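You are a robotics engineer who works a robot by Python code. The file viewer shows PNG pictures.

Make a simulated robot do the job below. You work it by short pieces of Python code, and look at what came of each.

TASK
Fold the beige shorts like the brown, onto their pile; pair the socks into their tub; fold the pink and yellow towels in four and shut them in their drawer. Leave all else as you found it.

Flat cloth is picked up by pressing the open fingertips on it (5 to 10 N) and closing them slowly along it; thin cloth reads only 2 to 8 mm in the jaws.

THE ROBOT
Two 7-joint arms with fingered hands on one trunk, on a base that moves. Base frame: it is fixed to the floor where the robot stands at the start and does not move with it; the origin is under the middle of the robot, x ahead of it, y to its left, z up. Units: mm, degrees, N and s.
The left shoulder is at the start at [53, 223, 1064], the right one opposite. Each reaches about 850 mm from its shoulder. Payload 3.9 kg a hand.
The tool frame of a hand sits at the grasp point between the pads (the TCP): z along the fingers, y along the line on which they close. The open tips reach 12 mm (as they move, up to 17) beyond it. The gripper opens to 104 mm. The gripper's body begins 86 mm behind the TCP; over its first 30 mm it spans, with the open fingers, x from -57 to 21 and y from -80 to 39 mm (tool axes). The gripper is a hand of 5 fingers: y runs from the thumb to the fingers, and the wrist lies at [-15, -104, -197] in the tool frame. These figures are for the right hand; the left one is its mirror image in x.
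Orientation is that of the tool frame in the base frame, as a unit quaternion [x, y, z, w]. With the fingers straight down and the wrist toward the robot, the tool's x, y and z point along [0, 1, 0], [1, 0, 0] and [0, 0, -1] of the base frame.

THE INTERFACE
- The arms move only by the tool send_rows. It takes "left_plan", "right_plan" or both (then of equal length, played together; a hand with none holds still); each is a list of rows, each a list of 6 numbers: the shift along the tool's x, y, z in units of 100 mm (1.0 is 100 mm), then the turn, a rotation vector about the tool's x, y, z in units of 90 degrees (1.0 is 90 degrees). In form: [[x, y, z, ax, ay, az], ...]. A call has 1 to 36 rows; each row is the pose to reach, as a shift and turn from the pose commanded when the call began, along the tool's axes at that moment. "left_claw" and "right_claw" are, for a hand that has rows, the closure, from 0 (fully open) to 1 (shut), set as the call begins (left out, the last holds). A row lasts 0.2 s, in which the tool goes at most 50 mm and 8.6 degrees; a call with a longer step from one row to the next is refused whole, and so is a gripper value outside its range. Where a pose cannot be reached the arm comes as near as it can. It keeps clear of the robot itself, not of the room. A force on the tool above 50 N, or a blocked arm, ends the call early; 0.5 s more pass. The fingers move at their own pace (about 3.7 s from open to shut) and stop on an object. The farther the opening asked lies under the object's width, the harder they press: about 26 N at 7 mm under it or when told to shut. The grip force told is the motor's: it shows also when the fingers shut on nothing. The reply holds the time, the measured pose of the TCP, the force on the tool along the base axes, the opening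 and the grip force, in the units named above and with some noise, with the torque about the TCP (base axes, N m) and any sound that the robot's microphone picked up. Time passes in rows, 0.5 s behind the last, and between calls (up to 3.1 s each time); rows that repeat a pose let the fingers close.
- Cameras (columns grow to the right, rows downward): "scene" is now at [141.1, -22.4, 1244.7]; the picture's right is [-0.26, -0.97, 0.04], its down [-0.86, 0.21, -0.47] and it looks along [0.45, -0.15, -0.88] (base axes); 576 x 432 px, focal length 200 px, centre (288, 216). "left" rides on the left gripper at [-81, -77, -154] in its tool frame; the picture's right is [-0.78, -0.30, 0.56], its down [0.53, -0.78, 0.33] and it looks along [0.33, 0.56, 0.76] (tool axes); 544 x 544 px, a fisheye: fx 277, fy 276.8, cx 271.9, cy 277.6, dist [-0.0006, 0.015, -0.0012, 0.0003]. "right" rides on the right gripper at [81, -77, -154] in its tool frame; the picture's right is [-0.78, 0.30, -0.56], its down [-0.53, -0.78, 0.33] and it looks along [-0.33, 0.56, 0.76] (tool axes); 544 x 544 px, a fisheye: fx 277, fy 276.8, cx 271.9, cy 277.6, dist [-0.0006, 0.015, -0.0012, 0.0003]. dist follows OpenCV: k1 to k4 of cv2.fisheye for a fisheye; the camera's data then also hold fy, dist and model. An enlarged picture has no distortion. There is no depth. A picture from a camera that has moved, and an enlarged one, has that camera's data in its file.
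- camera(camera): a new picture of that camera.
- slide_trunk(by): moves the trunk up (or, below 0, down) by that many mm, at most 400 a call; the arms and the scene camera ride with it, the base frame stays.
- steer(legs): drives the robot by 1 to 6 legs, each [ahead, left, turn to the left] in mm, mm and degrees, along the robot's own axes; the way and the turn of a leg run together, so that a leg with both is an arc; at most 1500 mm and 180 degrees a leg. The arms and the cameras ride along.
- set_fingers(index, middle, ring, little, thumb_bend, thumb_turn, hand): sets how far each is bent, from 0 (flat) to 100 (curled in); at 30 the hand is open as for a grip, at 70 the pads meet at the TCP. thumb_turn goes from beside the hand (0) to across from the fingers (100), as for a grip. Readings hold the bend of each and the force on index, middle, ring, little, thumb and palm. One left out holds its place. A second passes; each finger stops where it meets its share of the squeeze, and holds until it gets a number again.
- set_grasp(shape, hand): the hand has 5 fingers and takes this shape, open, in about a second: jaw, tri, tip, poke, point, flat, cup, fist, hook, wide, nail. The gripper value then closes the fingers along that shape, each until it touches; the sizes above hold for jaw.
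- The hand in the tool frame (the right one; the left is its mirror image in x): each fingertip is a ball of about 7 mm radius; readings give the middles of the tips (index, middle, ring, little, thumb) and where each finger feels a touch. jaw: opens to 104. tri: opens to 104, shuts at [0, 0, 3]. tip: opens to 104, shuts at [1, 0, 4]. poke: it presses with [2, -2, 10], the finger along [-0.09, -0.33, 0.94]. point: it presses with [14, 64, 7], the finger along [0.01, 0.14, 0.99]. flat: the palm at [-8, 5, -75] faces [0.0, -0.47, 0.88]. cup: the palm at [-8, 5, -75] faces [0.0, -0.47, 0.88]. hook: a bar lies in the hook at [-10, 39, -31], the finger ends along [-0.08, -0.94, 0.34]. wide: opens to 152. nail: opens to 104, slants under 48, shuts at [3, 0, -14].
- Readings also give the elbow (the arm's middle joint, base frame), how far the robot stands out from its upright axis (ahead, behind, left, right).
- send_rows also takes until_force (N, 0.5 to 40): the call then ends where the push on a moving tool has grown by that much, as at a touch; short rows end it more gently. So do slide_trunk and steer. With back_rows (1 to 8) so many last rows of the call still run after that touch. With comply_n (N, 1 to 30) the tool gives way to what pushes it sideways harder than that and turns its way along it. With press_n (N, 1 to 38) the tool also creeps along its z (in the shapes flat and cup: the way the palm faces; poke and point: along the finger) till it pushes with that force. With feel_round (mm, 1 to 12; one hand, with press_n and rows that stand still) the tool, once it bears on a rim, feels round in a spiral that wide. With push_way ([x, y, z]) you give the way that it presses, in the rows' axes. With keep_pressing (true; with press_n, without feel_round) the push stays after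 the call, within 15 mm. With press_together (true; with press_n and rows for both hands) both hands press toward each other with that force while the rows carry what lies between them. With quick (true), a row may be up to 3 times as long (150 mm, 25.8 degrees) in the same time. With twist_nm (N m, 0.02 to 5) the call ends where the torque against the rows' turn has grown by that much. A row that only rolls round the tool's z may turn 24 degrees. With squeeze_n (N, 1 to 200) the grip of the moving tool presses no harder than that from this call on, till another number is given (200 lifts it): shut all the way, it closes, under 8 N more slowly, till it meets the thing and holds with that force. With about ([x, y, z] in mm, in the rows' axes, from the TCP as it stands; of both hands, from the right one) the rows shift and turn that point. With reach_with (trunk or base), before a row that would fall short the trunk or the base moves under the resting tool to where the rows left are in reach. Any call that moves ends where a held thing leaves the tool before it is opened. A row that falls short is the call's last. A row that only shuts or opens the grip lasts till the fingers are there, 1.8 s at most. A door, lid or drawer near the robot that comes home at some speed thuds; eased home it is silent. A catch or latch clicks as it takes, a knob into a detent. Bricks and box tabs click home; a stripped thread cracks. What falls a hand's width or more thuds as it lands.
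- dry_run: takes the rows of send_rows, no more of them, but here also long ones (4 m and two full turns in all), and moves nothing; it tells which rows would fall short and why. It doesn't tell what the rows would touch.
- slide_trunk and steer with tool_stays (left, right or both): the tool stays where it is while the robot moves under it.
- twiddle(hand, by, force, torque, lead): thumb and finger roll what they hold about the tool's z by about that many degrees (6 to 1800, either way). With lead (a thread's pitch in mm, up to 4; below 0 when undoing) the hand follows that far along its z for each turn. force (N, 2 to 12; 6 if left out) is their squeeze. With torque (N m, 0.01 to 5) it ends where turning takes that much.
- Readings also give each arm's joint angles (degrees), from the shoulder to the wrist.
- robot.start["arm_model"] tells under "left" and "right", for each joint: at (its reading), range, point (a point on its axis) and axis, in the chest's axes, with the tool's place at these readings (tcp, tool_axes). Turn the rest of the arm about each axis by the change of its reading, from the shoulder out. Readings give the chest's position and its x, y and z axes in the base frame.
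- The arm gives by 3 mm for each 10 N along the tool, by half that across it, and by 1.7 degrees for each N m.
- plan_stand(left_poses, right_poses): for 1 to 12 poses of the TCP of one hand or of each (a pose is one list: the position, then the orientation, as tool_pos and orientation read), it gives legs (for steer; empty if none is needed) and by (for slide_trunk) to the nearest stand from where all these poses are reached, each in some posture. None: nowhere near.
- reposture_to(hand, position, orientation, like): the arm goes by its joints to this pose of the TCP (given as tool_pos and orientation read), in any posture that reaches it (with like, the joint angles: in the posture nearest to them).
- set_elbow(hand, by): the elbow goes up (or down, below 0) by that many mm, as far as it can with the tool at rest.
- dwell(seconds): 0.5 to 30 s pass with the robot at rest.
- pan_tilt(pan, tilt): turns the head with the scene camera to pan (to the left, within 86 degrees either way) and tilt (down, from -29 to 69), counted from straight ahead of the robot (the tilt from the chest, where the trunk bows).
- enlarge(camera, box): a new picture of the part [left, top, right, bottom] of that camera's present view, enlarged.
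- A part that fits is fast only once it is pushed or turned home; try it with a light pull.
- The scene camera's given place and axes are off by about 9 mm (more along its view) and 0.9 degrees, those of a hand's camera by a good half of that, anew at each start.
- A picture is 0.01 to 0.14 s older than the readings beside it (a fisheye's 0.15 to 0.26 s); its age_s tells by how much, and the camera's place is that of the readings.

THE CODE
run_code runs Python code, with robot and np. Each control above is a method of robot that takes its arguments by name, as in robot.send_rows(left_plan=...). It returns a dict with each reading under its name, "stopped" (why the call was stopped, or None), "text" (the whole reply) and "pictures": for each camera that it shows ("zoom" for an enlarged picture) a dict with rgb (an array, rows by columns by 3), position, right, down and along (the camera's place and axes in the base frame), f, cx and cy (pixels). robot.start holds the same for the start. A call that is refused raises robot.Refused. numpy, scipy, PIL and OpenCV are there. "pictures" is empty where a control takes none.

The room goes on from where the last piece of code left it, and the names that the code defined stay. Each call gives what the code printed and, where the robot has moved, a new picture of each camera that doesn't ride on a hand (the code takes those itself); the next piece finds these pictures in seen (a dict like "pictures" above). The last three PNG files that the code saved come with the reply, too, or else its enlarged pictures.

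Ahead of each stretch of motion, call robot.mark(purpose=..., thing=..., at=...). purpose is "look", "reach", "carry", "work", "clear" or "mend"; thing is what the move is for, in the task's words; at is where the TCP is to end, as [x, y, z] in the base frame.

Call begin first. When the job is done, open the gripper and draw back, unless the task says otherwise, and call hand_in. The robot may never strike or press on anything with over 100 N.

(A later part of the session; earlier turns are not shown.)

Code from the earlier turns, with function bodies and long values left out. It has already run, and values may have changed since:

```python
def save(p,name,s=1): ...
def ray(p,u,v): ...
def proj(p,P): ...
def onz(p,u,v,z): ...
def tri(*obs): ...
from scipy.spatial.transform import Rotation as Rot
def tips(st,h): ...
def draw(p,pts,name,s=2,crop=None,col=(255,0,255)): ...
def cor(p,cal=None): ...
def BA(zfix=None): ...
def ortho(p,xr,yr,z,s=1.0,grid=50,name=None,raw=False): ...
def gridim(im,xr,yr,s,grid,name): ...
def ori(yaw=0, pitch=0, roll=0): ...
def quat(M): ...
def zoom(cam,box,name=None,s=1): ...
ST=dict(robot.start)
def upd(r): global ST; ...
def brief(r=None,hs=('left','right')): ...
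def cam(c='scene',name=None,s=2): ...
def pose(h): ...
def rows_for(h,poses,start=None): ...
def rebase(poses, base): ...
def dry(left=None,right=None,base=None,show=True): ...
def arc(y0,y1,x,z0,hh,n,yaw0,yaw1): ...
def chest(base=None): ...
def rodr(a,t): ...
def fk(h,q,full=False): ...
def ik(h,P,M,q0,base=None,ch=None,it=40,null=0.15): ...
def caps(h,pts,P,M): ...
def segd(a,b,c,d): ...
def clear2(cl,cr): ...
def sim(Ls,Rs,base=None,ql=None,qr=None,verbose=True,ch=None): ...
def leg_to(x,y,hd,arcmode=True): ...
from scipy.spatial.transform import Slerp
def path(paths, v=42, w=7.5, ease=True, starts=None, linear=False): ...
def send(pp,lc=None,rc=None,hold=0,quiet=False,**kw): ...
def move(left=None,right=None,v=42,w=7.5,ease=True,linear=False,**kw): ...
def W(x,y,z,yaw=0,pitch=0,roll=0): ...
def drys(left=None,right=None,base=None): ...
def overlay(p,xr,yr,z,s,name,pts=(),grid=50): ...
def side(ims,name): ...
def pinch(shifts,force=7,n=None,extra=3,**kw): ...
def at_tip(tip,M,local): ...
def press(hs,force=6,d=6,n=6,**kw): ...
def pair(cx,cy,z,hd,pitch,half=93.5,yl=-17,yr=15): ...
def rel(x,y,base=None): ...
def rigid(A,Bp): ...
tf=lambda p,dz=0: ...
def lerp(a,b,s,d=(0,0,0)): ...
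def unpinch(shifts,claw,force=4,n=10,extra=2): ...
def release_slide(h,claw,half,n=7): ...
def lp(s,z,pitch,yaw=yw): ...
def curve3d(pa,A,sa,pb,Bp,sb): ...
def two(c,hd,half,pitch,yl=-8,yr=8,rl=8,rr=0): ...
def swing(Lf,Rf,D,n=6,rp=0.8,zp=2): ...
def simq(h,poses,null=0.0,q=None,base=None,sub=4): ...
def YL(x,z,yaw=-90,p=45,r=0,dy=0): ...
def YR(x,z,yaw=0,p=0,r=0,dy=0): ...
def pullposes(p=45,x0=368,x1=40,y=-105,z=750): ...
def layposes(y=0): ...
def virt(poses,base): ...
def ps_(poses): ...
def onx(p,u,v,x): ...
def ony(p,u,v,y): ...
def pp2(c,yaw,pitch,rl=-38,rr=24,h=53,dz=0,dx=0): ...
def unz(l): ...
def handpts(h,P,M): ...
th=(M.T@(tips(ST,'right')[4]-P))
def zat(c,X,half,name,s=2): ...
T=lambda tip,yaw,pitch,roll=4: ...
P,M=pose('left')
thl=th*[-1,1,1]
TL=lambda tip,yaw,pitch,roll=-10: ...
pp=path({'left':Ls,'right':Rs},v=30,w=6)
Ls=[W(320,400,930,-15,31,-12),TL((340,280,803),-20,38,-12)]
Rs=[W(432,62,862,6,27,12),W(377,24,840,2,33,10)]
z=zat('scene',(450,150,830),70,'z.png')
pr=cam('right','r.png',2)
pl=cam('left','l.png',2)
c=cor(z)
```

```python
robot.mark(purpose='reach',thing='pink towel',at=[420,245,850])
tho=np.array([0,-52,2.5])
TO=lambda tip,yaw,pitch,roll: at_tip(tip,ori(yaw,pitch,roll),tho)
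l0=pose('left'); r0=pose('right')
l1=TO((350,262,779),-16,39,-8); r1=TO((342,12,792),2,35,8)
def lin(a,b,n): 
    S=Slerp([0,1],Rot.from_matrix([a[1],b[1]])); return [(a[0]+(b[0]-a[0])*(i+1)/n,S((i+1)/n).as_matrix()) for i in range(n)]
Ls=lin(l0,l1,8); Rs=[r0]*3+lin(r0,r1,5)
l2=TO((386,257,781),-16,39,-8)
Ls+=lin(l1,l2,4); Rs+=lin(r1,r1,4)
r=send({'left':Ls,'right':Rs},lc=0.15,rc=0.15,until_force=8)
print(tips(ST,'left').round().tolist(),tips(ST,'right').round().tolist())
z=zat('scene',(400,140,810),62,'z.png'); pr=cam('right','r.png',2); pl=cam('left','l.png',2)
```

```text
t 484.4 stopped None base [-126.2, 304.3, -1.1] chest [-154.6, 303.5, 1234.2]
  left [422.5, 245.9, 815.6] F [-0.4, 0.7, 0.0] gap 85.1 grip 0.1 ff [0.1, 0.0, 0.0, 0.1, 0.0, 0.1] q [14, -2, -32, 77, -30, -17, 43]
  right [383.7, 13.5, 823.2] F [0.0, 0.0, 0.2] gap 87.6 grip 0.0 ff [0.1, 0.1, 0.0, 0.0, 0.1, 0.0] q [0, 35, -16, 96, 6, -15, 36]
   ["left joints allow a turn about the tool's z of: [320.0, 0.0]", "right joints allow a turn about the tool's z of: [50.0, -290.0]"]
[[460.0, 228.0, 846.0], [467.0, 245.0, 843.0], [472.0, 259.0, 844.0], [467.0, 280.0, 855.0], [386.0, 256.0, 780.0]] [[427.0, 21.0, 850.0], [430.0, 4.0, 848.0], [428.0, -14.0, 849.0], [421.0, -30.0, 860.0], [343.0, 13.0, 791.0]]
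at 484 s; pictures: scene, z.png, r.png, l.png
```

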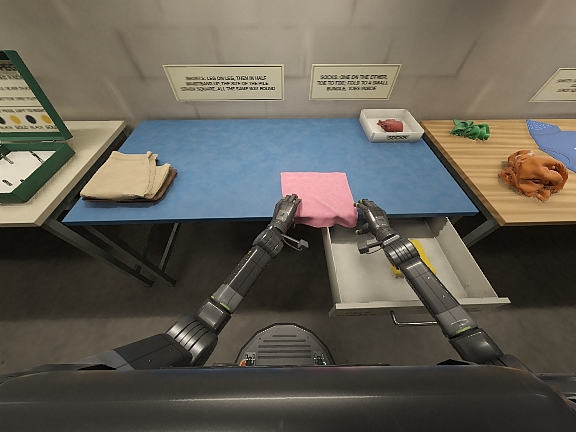

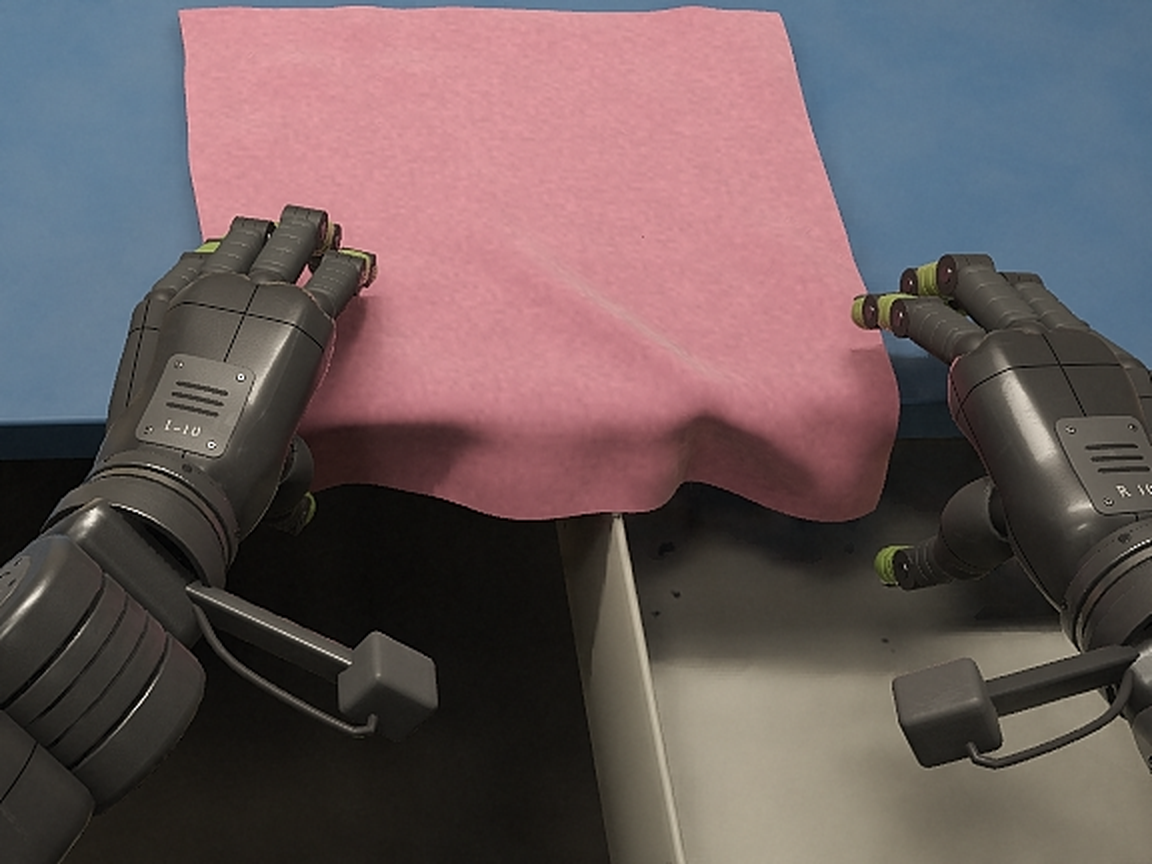

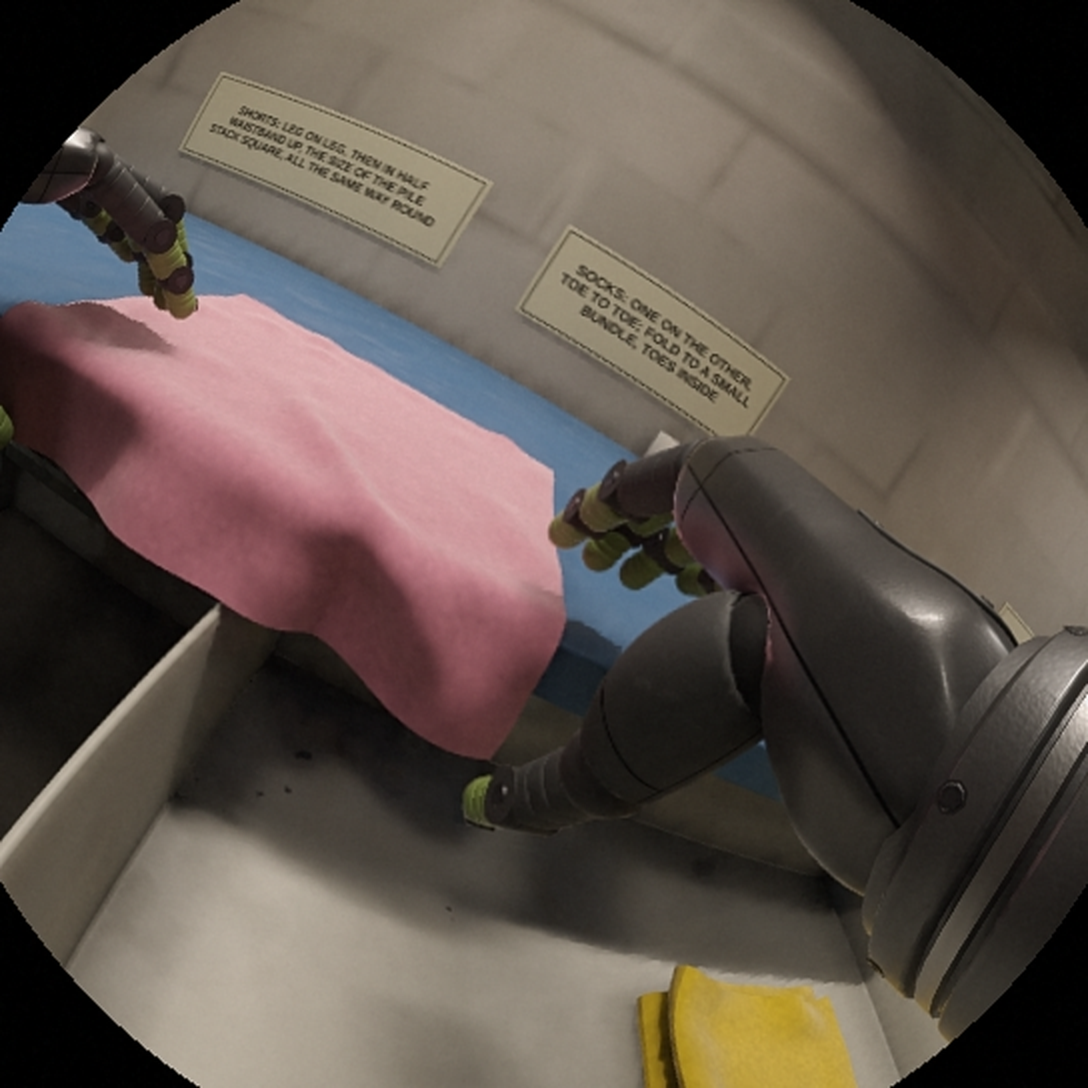

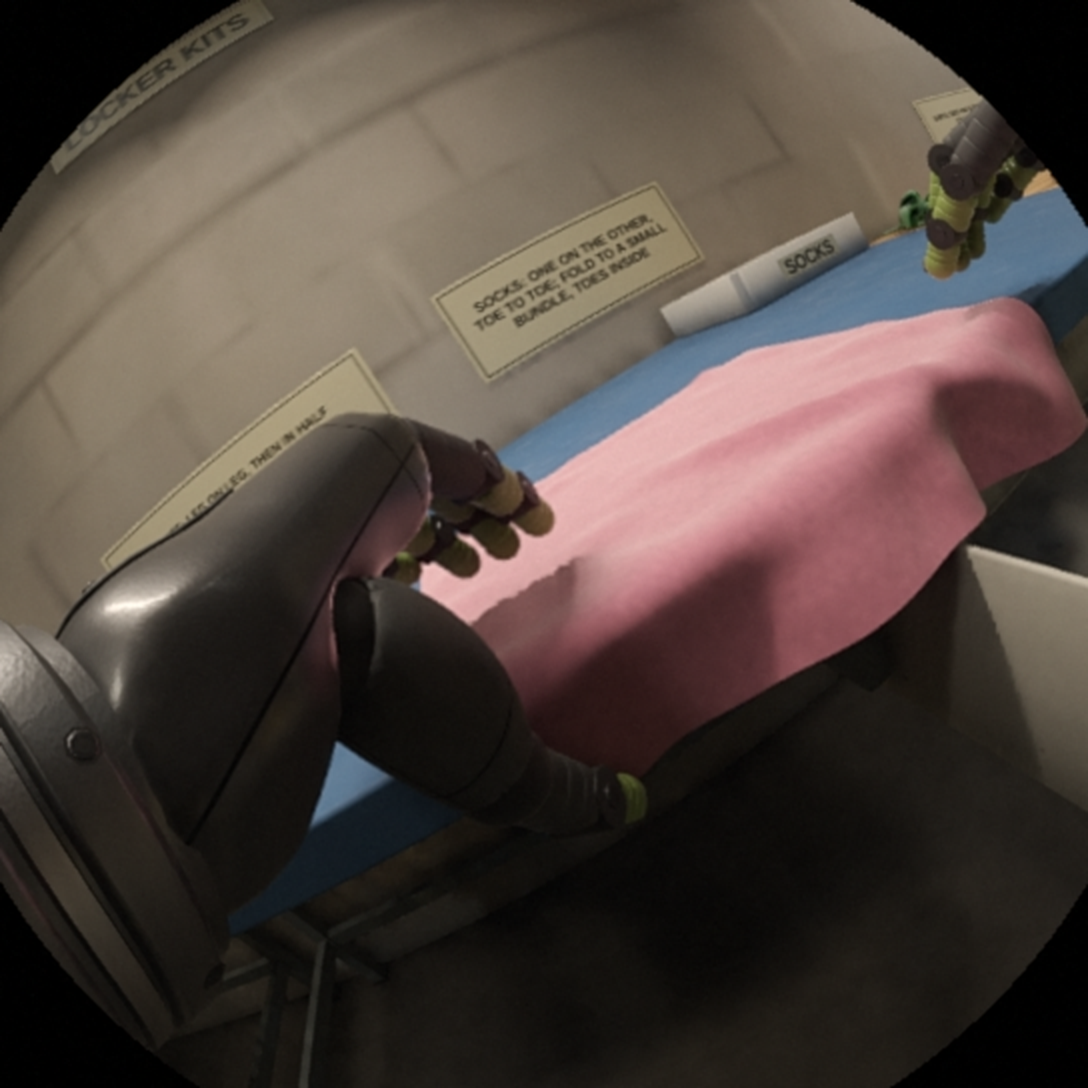

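```python
c=cor(z)
print('B',tri((c,875/2,512/2),(cor(pr),490/2,758/2)))
for n,u,v in[('D',179,10),('C',780,13),('AD',201,240),('BC',884,345),('BC',897,390)]: print(n,onz(c,u/2,v/2,825).round())
```

```text
B (array([381.2,   8.4, 772.5]), [0.3, 0.3])
D [650. 303. 825.]
C [641.   8. 825.]
AD [498. 295. 825.]
BC [431.   7. 825.]
BC [407.   7. 825.]
at 484 s; pictures: none, as the robot has not moved
```

```python
robot.mark(purpose='mend',thing='pink towel',at=[413,250,803])
fo=np.array([0,52,3.5])
TF=lambda tip,yaw,pitch,roll: at_tip(tip,ori(yaw,pitch,roll),fo)
Ls=[TF((432,246,843),-8,37,-3),TF((427,248,833.5),-6,36,-3)]
Rs=[TF((425,42,843),2,35,4),TF((424,46,833.5),2,35,3)]
r=move(left=Ls,right=Rs,v=14,w=4,until_force=3)
print(tips(ST,'left').round().tolist(),tips(ST,'right').round().tolist())
l0,r0=pose('left'),pose('right')
pw=(r0[1].T@np.array([0,0,-1.0])).round(2).tolist(); print(pw,(l0[1].T@np.array([0,0,-1.0])).round(2))
fr=[0,0,0,0,.1,.3,.5,.7,.9,1]
r=send({'left':[(l0[0]+[23*f,0,-1.5],l0[1]) for f in fr],'right':[(r0[0]+[30*f,0,-1.5],r0[1]) for f in fr]},press_n=3,push_way=[0,pw[1],pw[2]])
print(tips(ST,'left').round().tolist(),tips(ST,'right').round().tolist())
z=zat('scene',(400,140,810),62,'z.png'); pr=cam('right','r.png',2); pl=cam('left','l.png',2)
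```

```text
t 486.8 stopped None base [-126.2, 304.3, -1.1] chest [-154.9, 303.8, 1234.0]
  left [383.1, 252.9, 805.9] F [-0.2, 0.2, 0.2] gap 85.1 grip 0.1 ff [0.0, 0.1, 0.0, 0.1, 0.0, 0.0] q [6, -8, -33, 83, -56, -31, 59]
  right [379.5, 43.9, 806.4] F [-0.2, -0.2, 0.3] gap 87.6 grip 0.0 ff [0.0, 0.0, 0.1, 0.1, 0.0, 0.1] q [-2, 25, -13, 97, -5, -18, 32]
   ["left joints allow a turn about the tool's z of: [110.0, 0.0]", "right joints allow a turn about the tool's z of: [30.0, -300.0]"]
[[425.0, 243.0, 834.0], [427.0, 260.0, 832.0], [430.0, 275.0, 834.0], [421.0, 294.0, 847.0], [343.0, 256.0, 772.0]] [[423.0, 52.0, 833.0], [425.0, 35.0, 833.0], [423.0, 17.0, 835.0], [415.0, 2.0, 847.0], [339.0, 42.0, 774.0]]
[-0.04, -0.58, 0.82] [ 0.05 -0.59  0.81]
t 489.4 stopped None base [-126.2, 304.3, -1.1] chest [-155.8, 303.8, 1234.0]
  left [405.3, 252.6, 803.0] F [-1.2, 0.3, 3.2] gap 84.2 grip 0.0 ff [0.0, 0.0, 0.0, 0.0, 0.0, 0.0] q [10, -9, -31, 78, -57, -29, 61]
  right [409.3, 43.7, 802.1] F [-0.9, -1.0, 4.0] gap 87.5 grip 0.0 ff [0.1, 0.1, 0.0, 0.1, 0.0, 0.0] q [4, 24, -15, 90, -4, -17, 32]
   ["left joints allow a turn about the tool's z of: [110.0, 0.0]", "right joints allow a turn about the tool's z of: [30.0, -300.0]"]
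[[446.0, 242.0, 830.0], [450.0, 259.0, 830.0], [452.0, 275.0, 831.0], [443.0, 293.0, 844.0], [366.0, 256.0, 769.0]] [[453.0, 52.0, 829.0], [454.0, 35.0, 828.0], [454.0, 18.0, 831.0], [444.0, 2.0, 843.0], [369.0, 42.0, 769.0]]
at 490 s; pictures: scene, z.png, r.png, l.png
```

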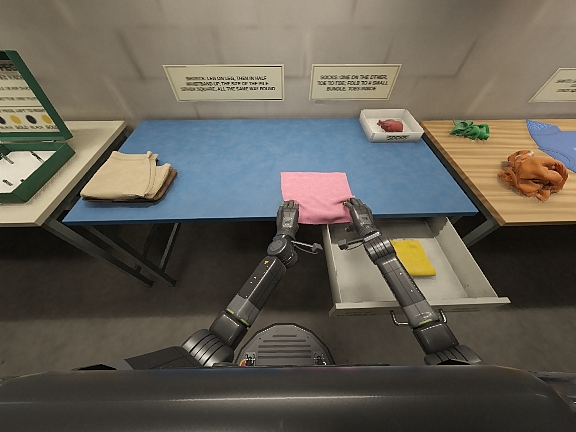

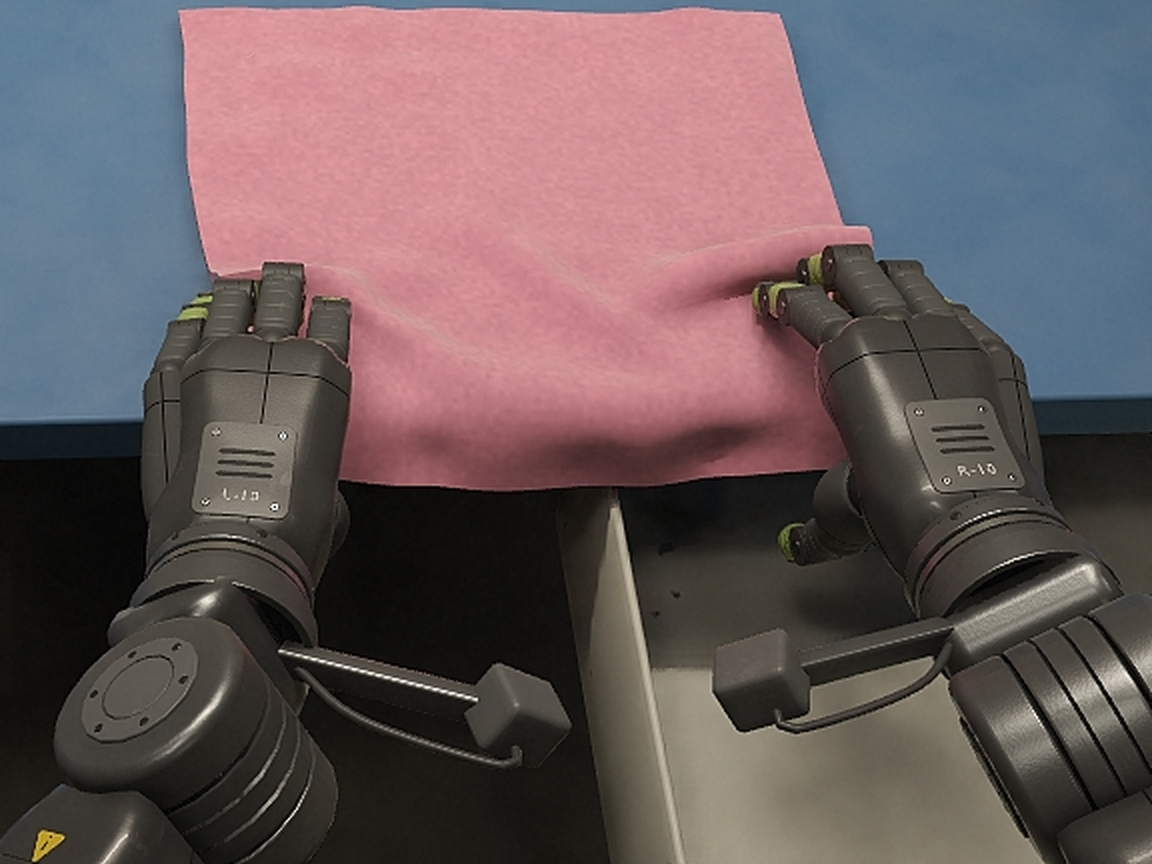

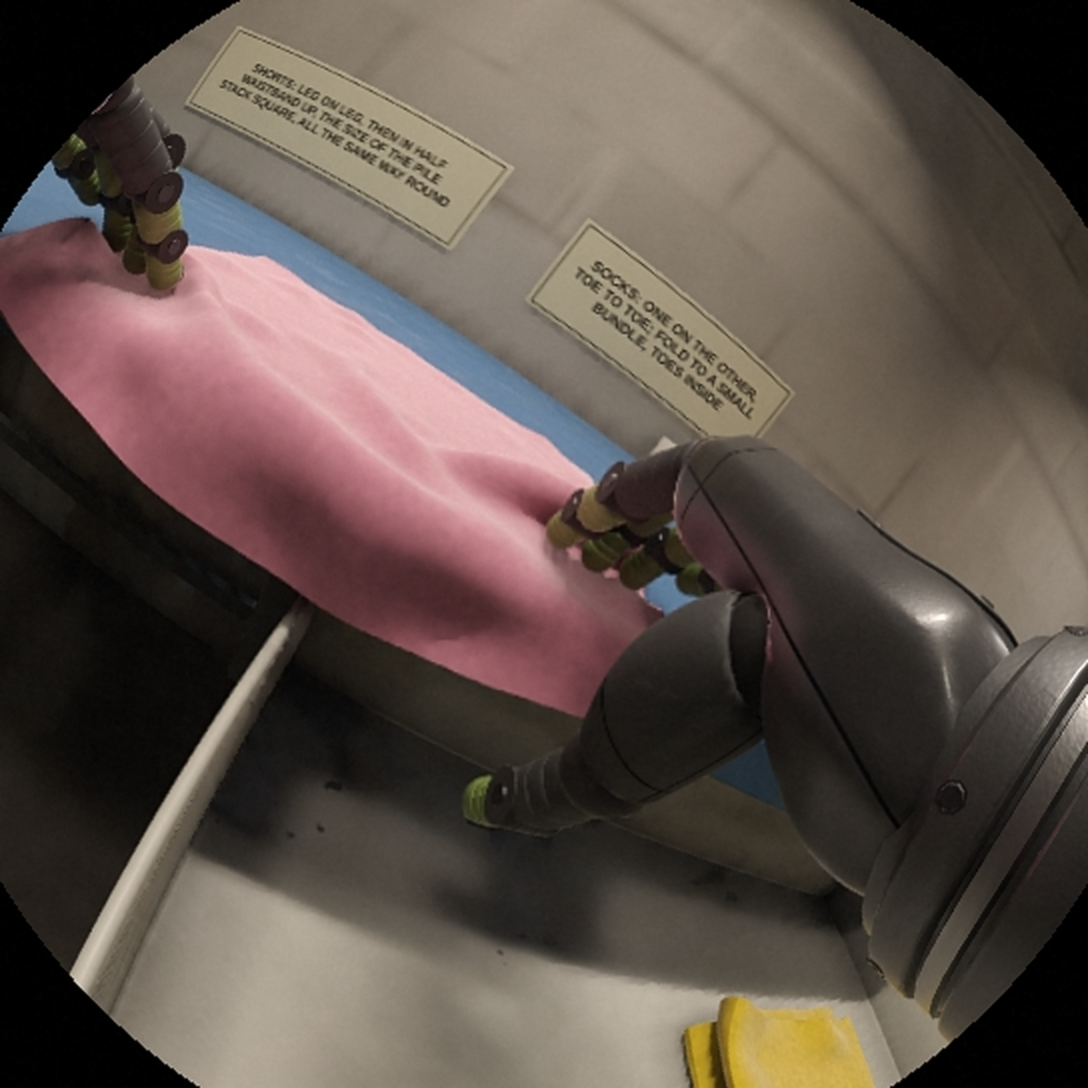

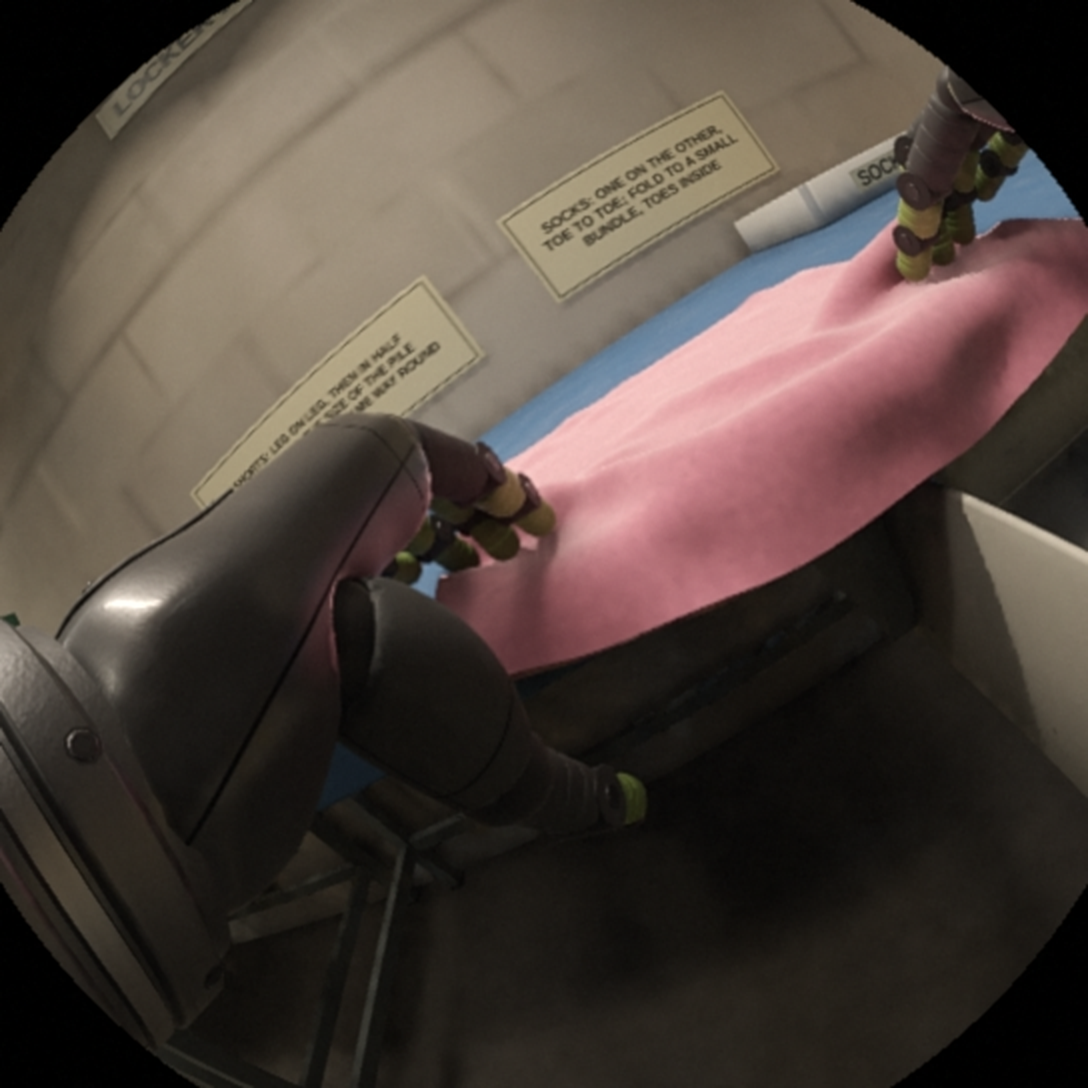

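```python
eS=[(342,480),(420,486),(500,491),(580,490),(660,487),(750,478),(842,470)]
E=curve3d(z,eS[:4],2,pl,[(512,677),(580,655),(660,625),(750,590),(830,548),(920,483),(1000,420),(1087,318)],2)
print(); E=curve3d(z,eS[3:],2,pr,[(0,318),(70,400),(140,480),(220,540),(300,595),(400,648),(490,688),(585,718)],2)
c=cor(z)
print(onz(c,218/2,277/2,830).round(),onz(c,872/2,240/2,845).round(),onz(c,842/2,226/2,825).round())
print(tri((cor(pl),440/2,578/2),(cor(pr),90/2,219/2)), tri((cor(pr),645/2,597/2),(cor(pl),1003/2,220/2)))
```

```text
(342, 480) (array([376.5, 239.5, 812.2]), [0.0, 0.0])
(420, 486) (array([379.1, 206.6, 802.9]), [0.0, 0.0])
(500, 491) (array([380.3, 172.4, 796.2]), [0.1, 0.1])
(580, 490) (array([380.2, 138.8, 795.8]), [0.1, 0.1])

(580, 490) (array([383.6, 137.7, 790.8]), [0.0, 0.0])
(660, 487) (array([383.4, 104.1, 792. ]), [0.0, 0.0])
(750, 478) (array([385.3,  66.2, 794.4]), [0.1, 0.1])
(842, 470) (array([383.7,  30.7, 802.1]), [1.4, 1.4])
[472. 288. 830.] [473.   8. 845.] [499.   9. 825.]
(array([433.6, 280.4, 836.1]), [0.7, 0.7]) (array([423.6,  24.5, 833.5]), [0.0, 0.0])
at 490 s; pictures: none, as the robot has not moved
```

```python
robot.mark(purpose='reach',thing='pink towel',at=[430,258,858])
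Ls=[TO((370,258,777),-7,37,-4),TO((393,262,793),-10,39,-6),TO((394,263,812),-12,41,-8),TO((395,263,826),-13,42,-9)]
Rs=[TO((373,40,775),3,36,3),TO((394,27,782),6,38,5),TO((395,25,806),8,40,7),TO((393,25,826),10,41,8)]
pp=path({'left':Ls,'right':Rs},v=10,w=3)
simq('left',pp['left'][-1:]); simq('right',pp['right'][-1:])
r=send(pp,until_force=8)
print(tips(ST,'left').round().tolist(),tips(ST,'right').round().tolist())
zl=zat('left',(392,262,828),70,'zl.png'); zr=zat('right',(392,25,828),70,'zr.png'); z=zat('scene',(400,140,810),62,'z.png')
```

```text
l 0 [17, 2, -37, 83, -34, -23, 54] [-3, 526, 925]
r 0 [13, 42, -29, 89, 13, -5, 37] [-51, -130, 993]
t 493.9 stopped None base [-126.2, 304.3, -1.1] chest [-154.0, 303.6, 1234.1]
  left [432.7, 255.2, 860.2] F [-0.5, 0.7, 0.2] gap 88.7 grip 0.1 ff [0.0, 0.0, 0.0, 0.1, 0.1, 0.1] q [19, 5, -41, 84, -37, -26, 61]
  right [431.2, 31.6, 859.3] F [0.0, -0.2, 0.1] gap 88.0 grip 0.0 ff [0.0, 0.0, 0.0, 0.0, 0.1, 0.0] q [13, 42, -29, 89, 12, -5, 38]
   ["left joints allow a turn about the tool's z of: [320.0, -20.0]", "right joints allow a turn about the tool's z of: [60.0, -280.0]"]
[[470.0, 240.0, 893.0], [475.0, 257.0, 890.0], [480.0, 272.0, 890.0], [474.0, 292.0, 901.0], [397.0, 262.0, 823.0]] [[472.0, 45.0, 891.0], [476.0, 29.0, 889.0], [478.0, 12.0, 890.0], [471.0, -7.0, 900.0], [394.0, 25.0, 823.0]]
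at 494 s; pictures: scene, zl.png, zr.png, z.png
```

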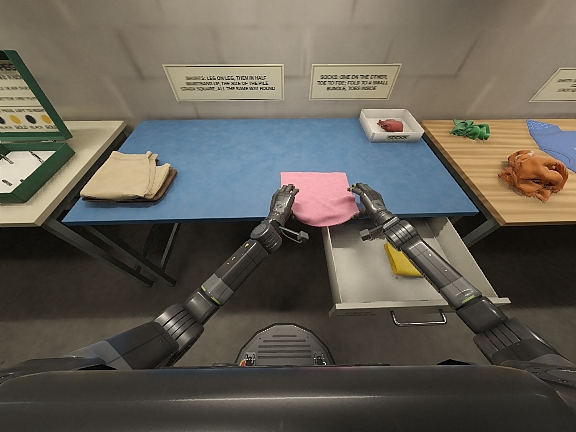

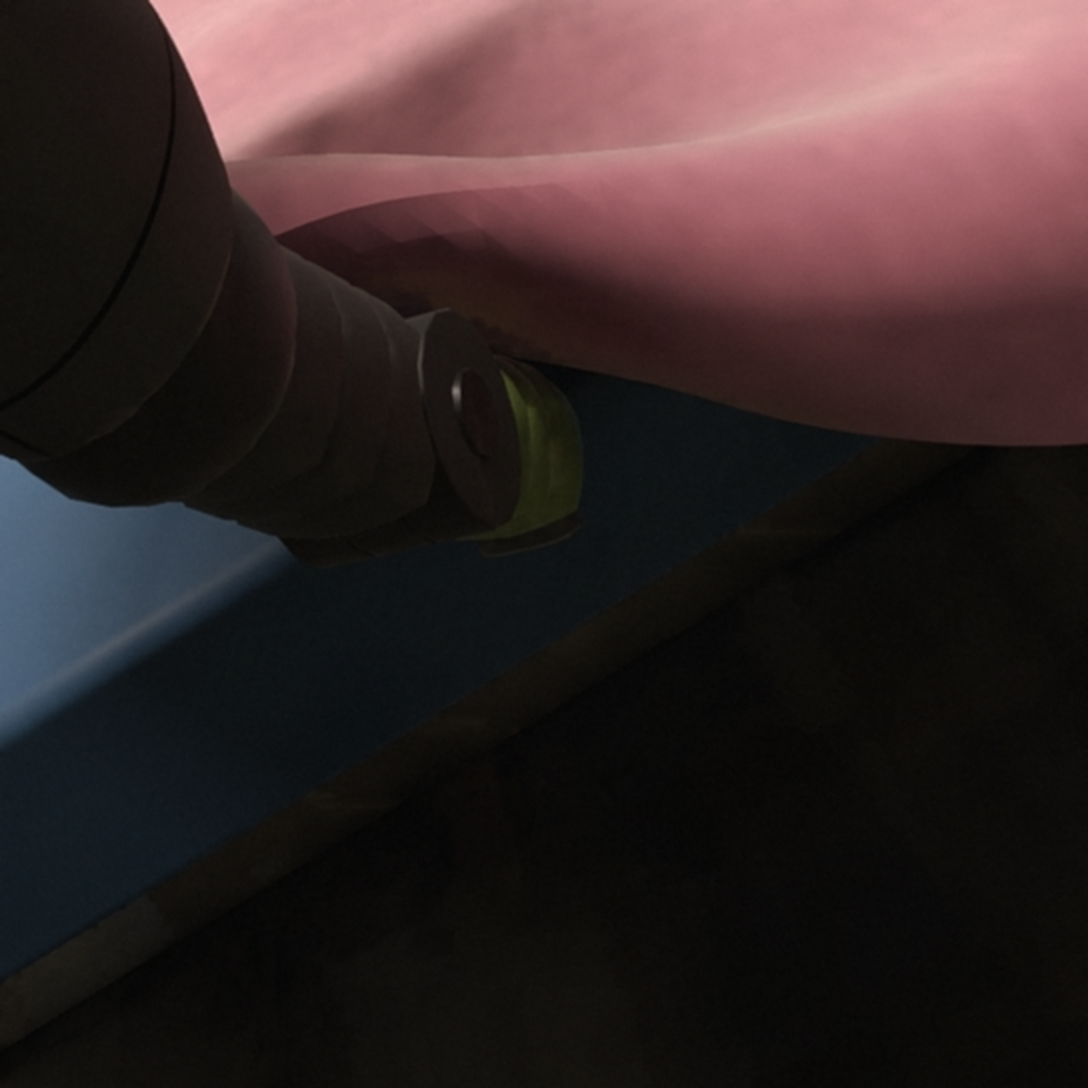

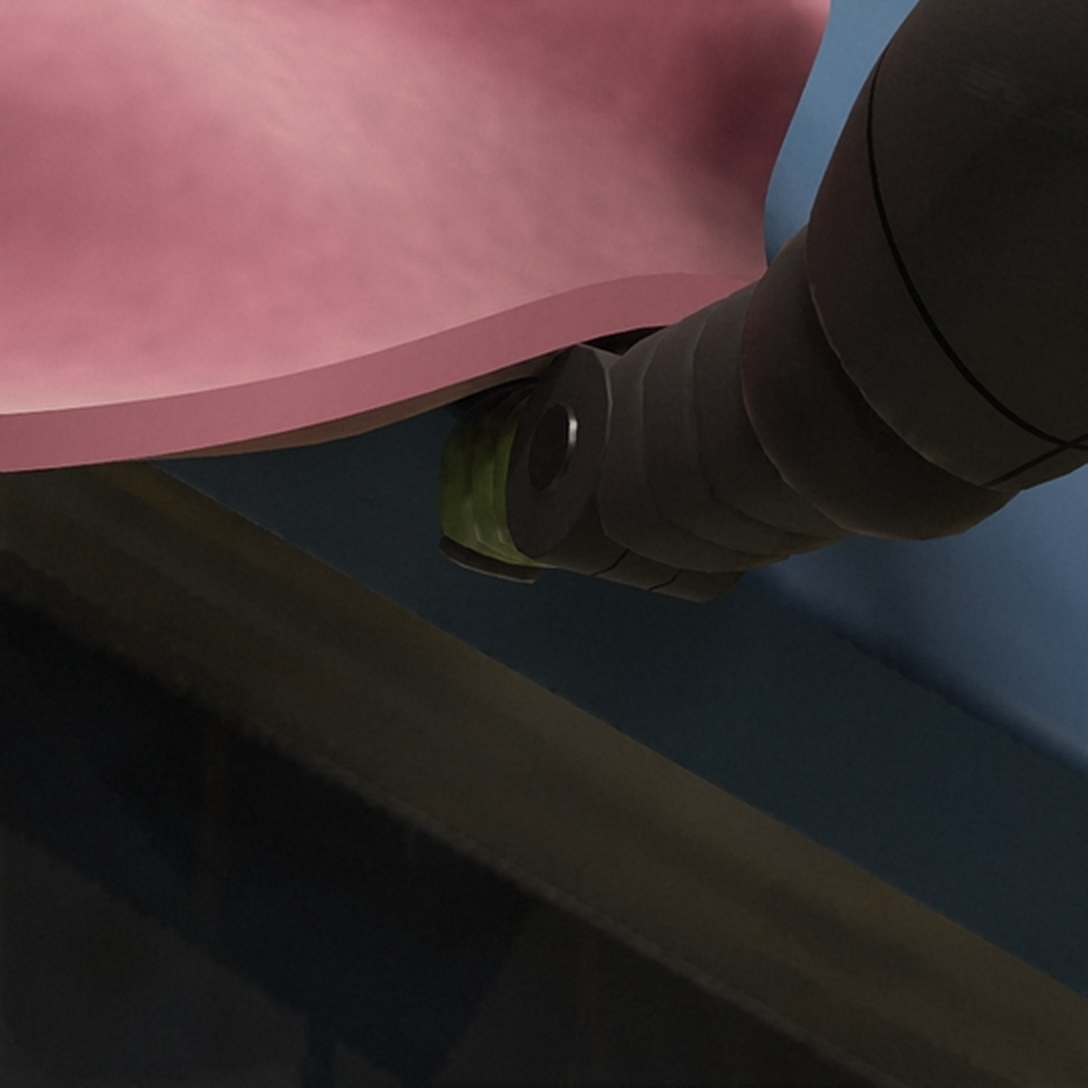

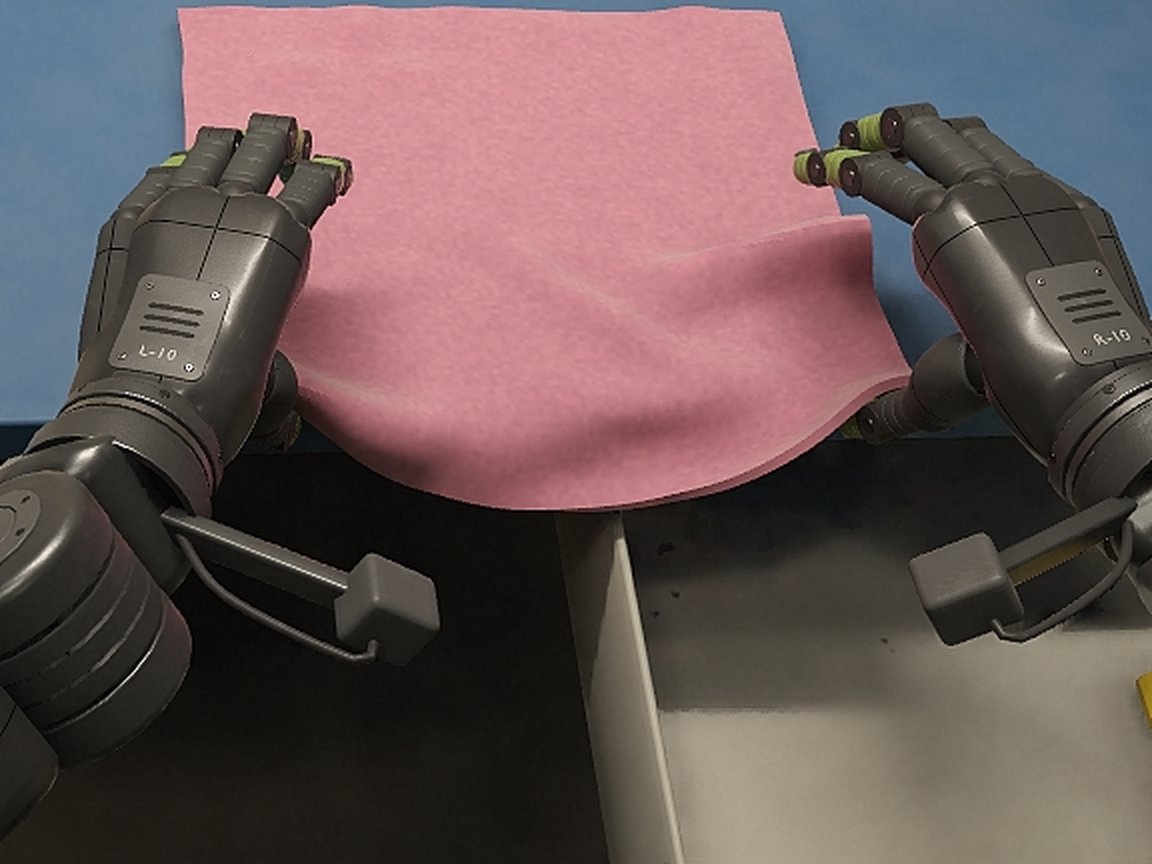

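```python
pr=cam('right','r.png',2); pl=cam('left','l.png',2)
print(proj(cor(pr),tips(ST,'left')[4]))
z2=zat('scene',(395,255,830),14,'z2.png')
```

```text
[  2.36846683 215.53586932]
at 494 s; pictures: r.png, l.png, z2.png
```

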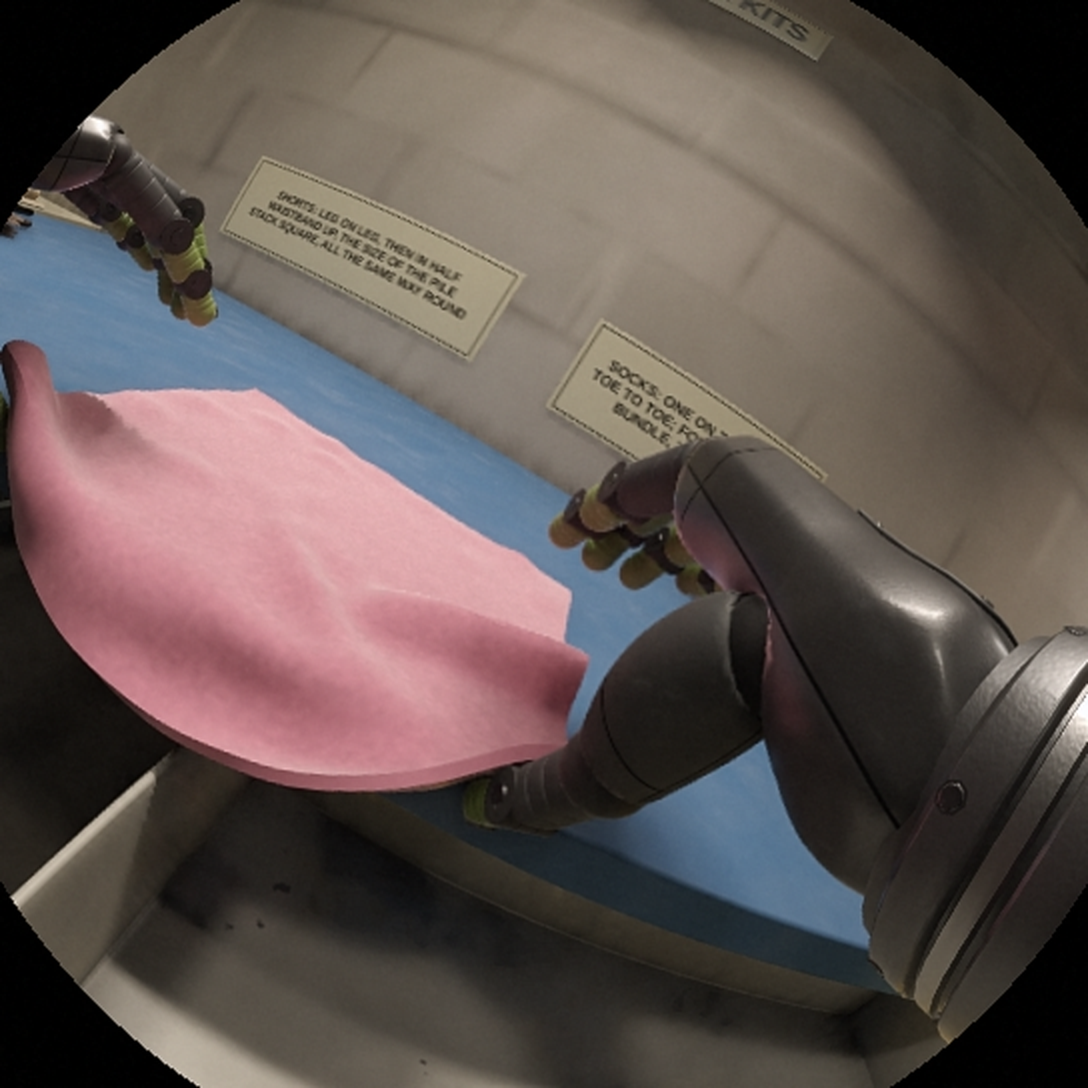

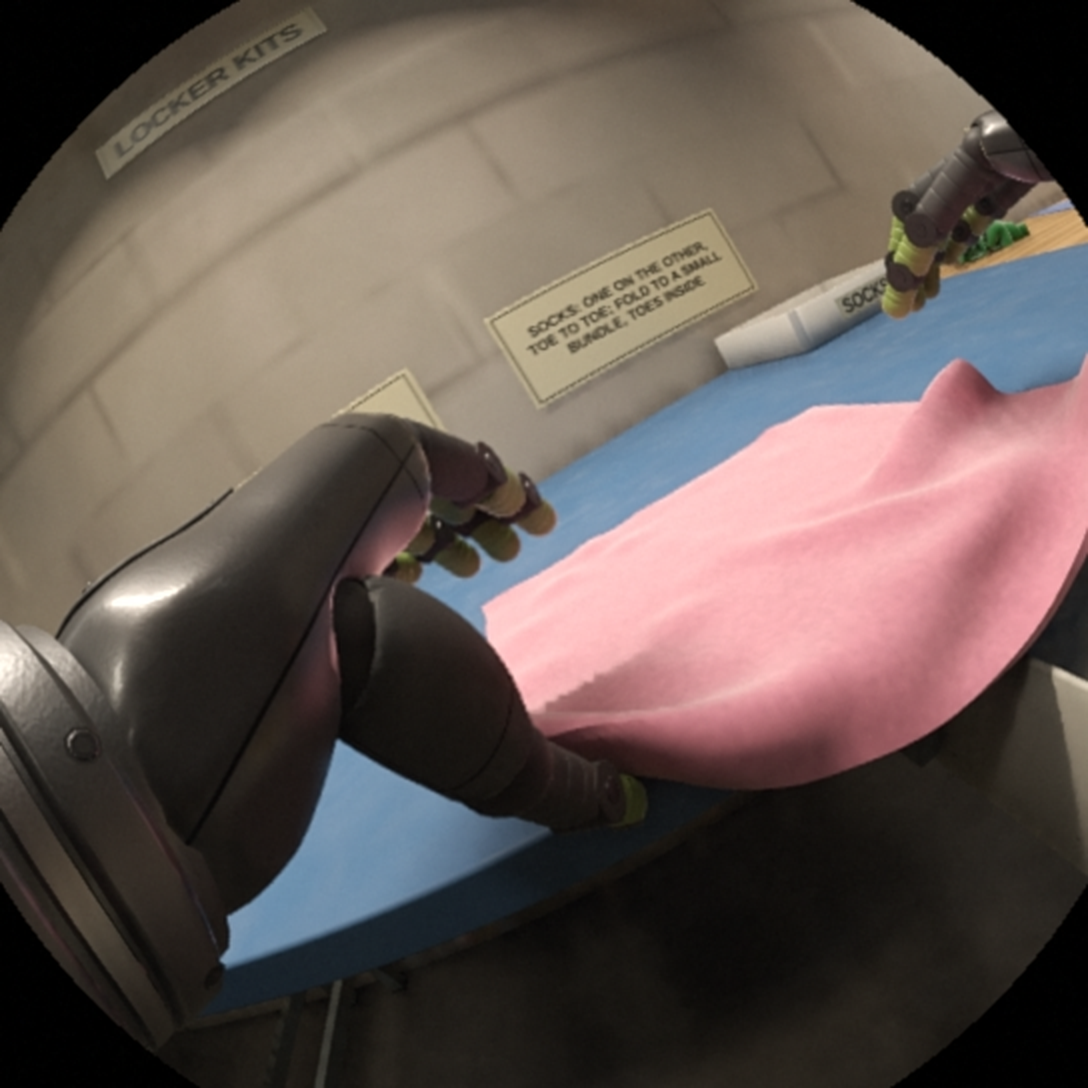

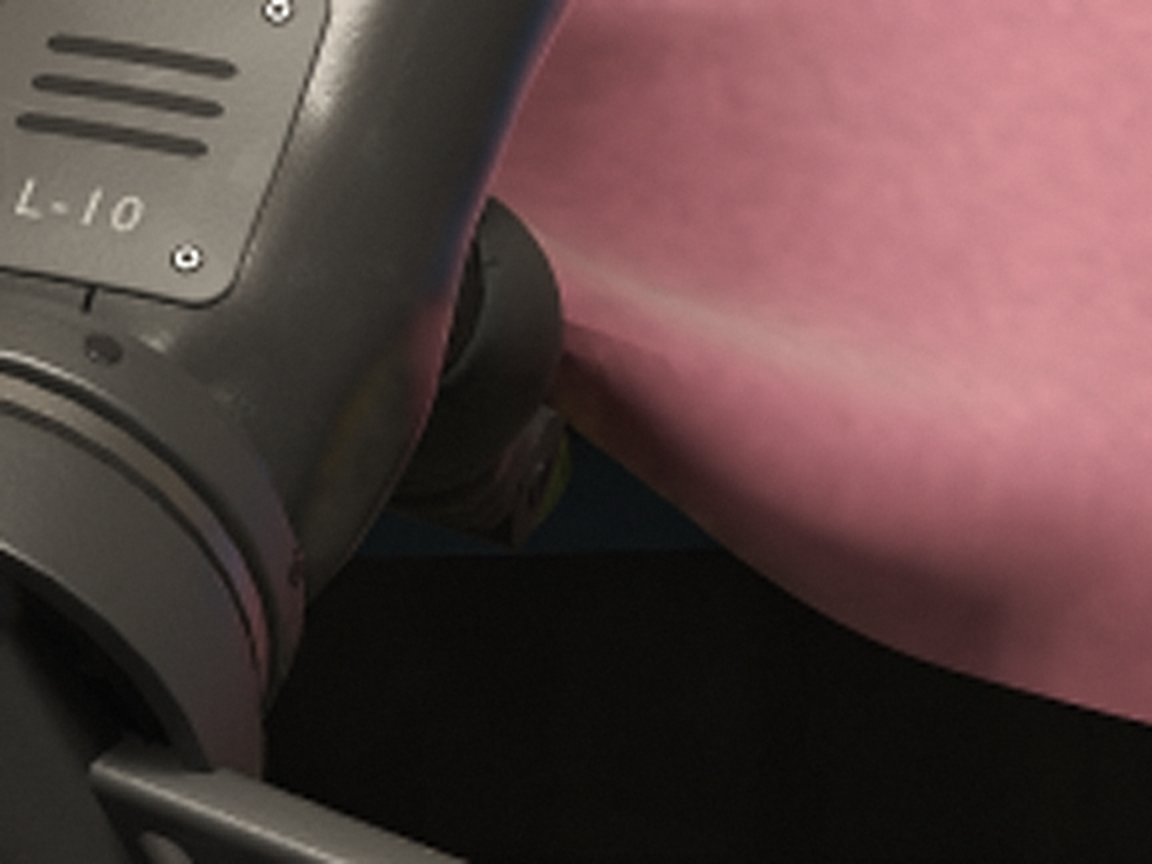

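```python
robot.mark(purpose='reach',thing='pink towel',at=[399,26,841])
n=17
Rs=[]
for i in range(n):
    f=min(1,(i+1)/15); g=min(1,(i+1)/8)
    Rs.append(at_tip((394-2*g,25,823+12*g),ori(10,41-5*g,8),(0,-52+44*f,2.5)))
wp=[TO((380,264,821),-13,42,-9),TO((364,267,806),-12,42,-8),TO((368,267,785),-11,42,-8),TO((394,265,784),-11,42,-8)]
Ls=path({'left':wp},v=6.5,w=3,ease=False)['left']; print(len(Ls))
Ls=[Ls[min(len(Ls)-1,int(round((i+1)/n*len(Ls)))-1)] for i in range(n)]
r=send({'left':Ls,'right':Rs},rc=1)
print(tips(ST,'left').round().tolist(),tips(ST,'right').round().tolist())
zl=zat('left',(392,262,810),90,'zl.png'); zr=zat('right',(392,25,835),70,'zr.png'); z=zat('scene',(400,140,810),62,'z.png')
```

```text
14
t 497.8 stopped None base [-126.2, 304.3, -1.1] chest [-154.3, 303.3, 1233.9]
  left [429.9, 257.7, 821.3] F [-0.7, 0.5, 0.2] gap 88.7 grip 0.0 ff [0.0, 0.0, 0.0, 0.0, 0.1, 0.1] q [15, -1, -34, 77, -52, -19, 67]
  right [397.0, 25.1, 842.4] F [0.1, -0.2, 0.4] gap 0.0 grip 18.1 ff [0.0, 0.0, 0.0, 0.1, 0.1, 0.1] q [8, 45, -28, 94, 13, -9, 39]
   ["left joints allow a turn about the tool's z of: [320.0, -10.0]", "right joints allow a turn about the tool's z of: [70.0, -280.0]"]
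[[468.0, 244.0, 854.0], [472.0, 261.0, 851.0], [477.0, 276.0, 852.0], [470.0, 296.0, 862.0], [394.0, 264.0, 784.0]] [[399.0, 33.0, 841.0], [403.0, 16.0, 838.0], [404.0, -1.0, 839.0], [441.0, -13.0, 882.0], [388.0, 25.0, 831.0]]
at 498 s; pictures: scene, zl.png, zr.png, z.png
```

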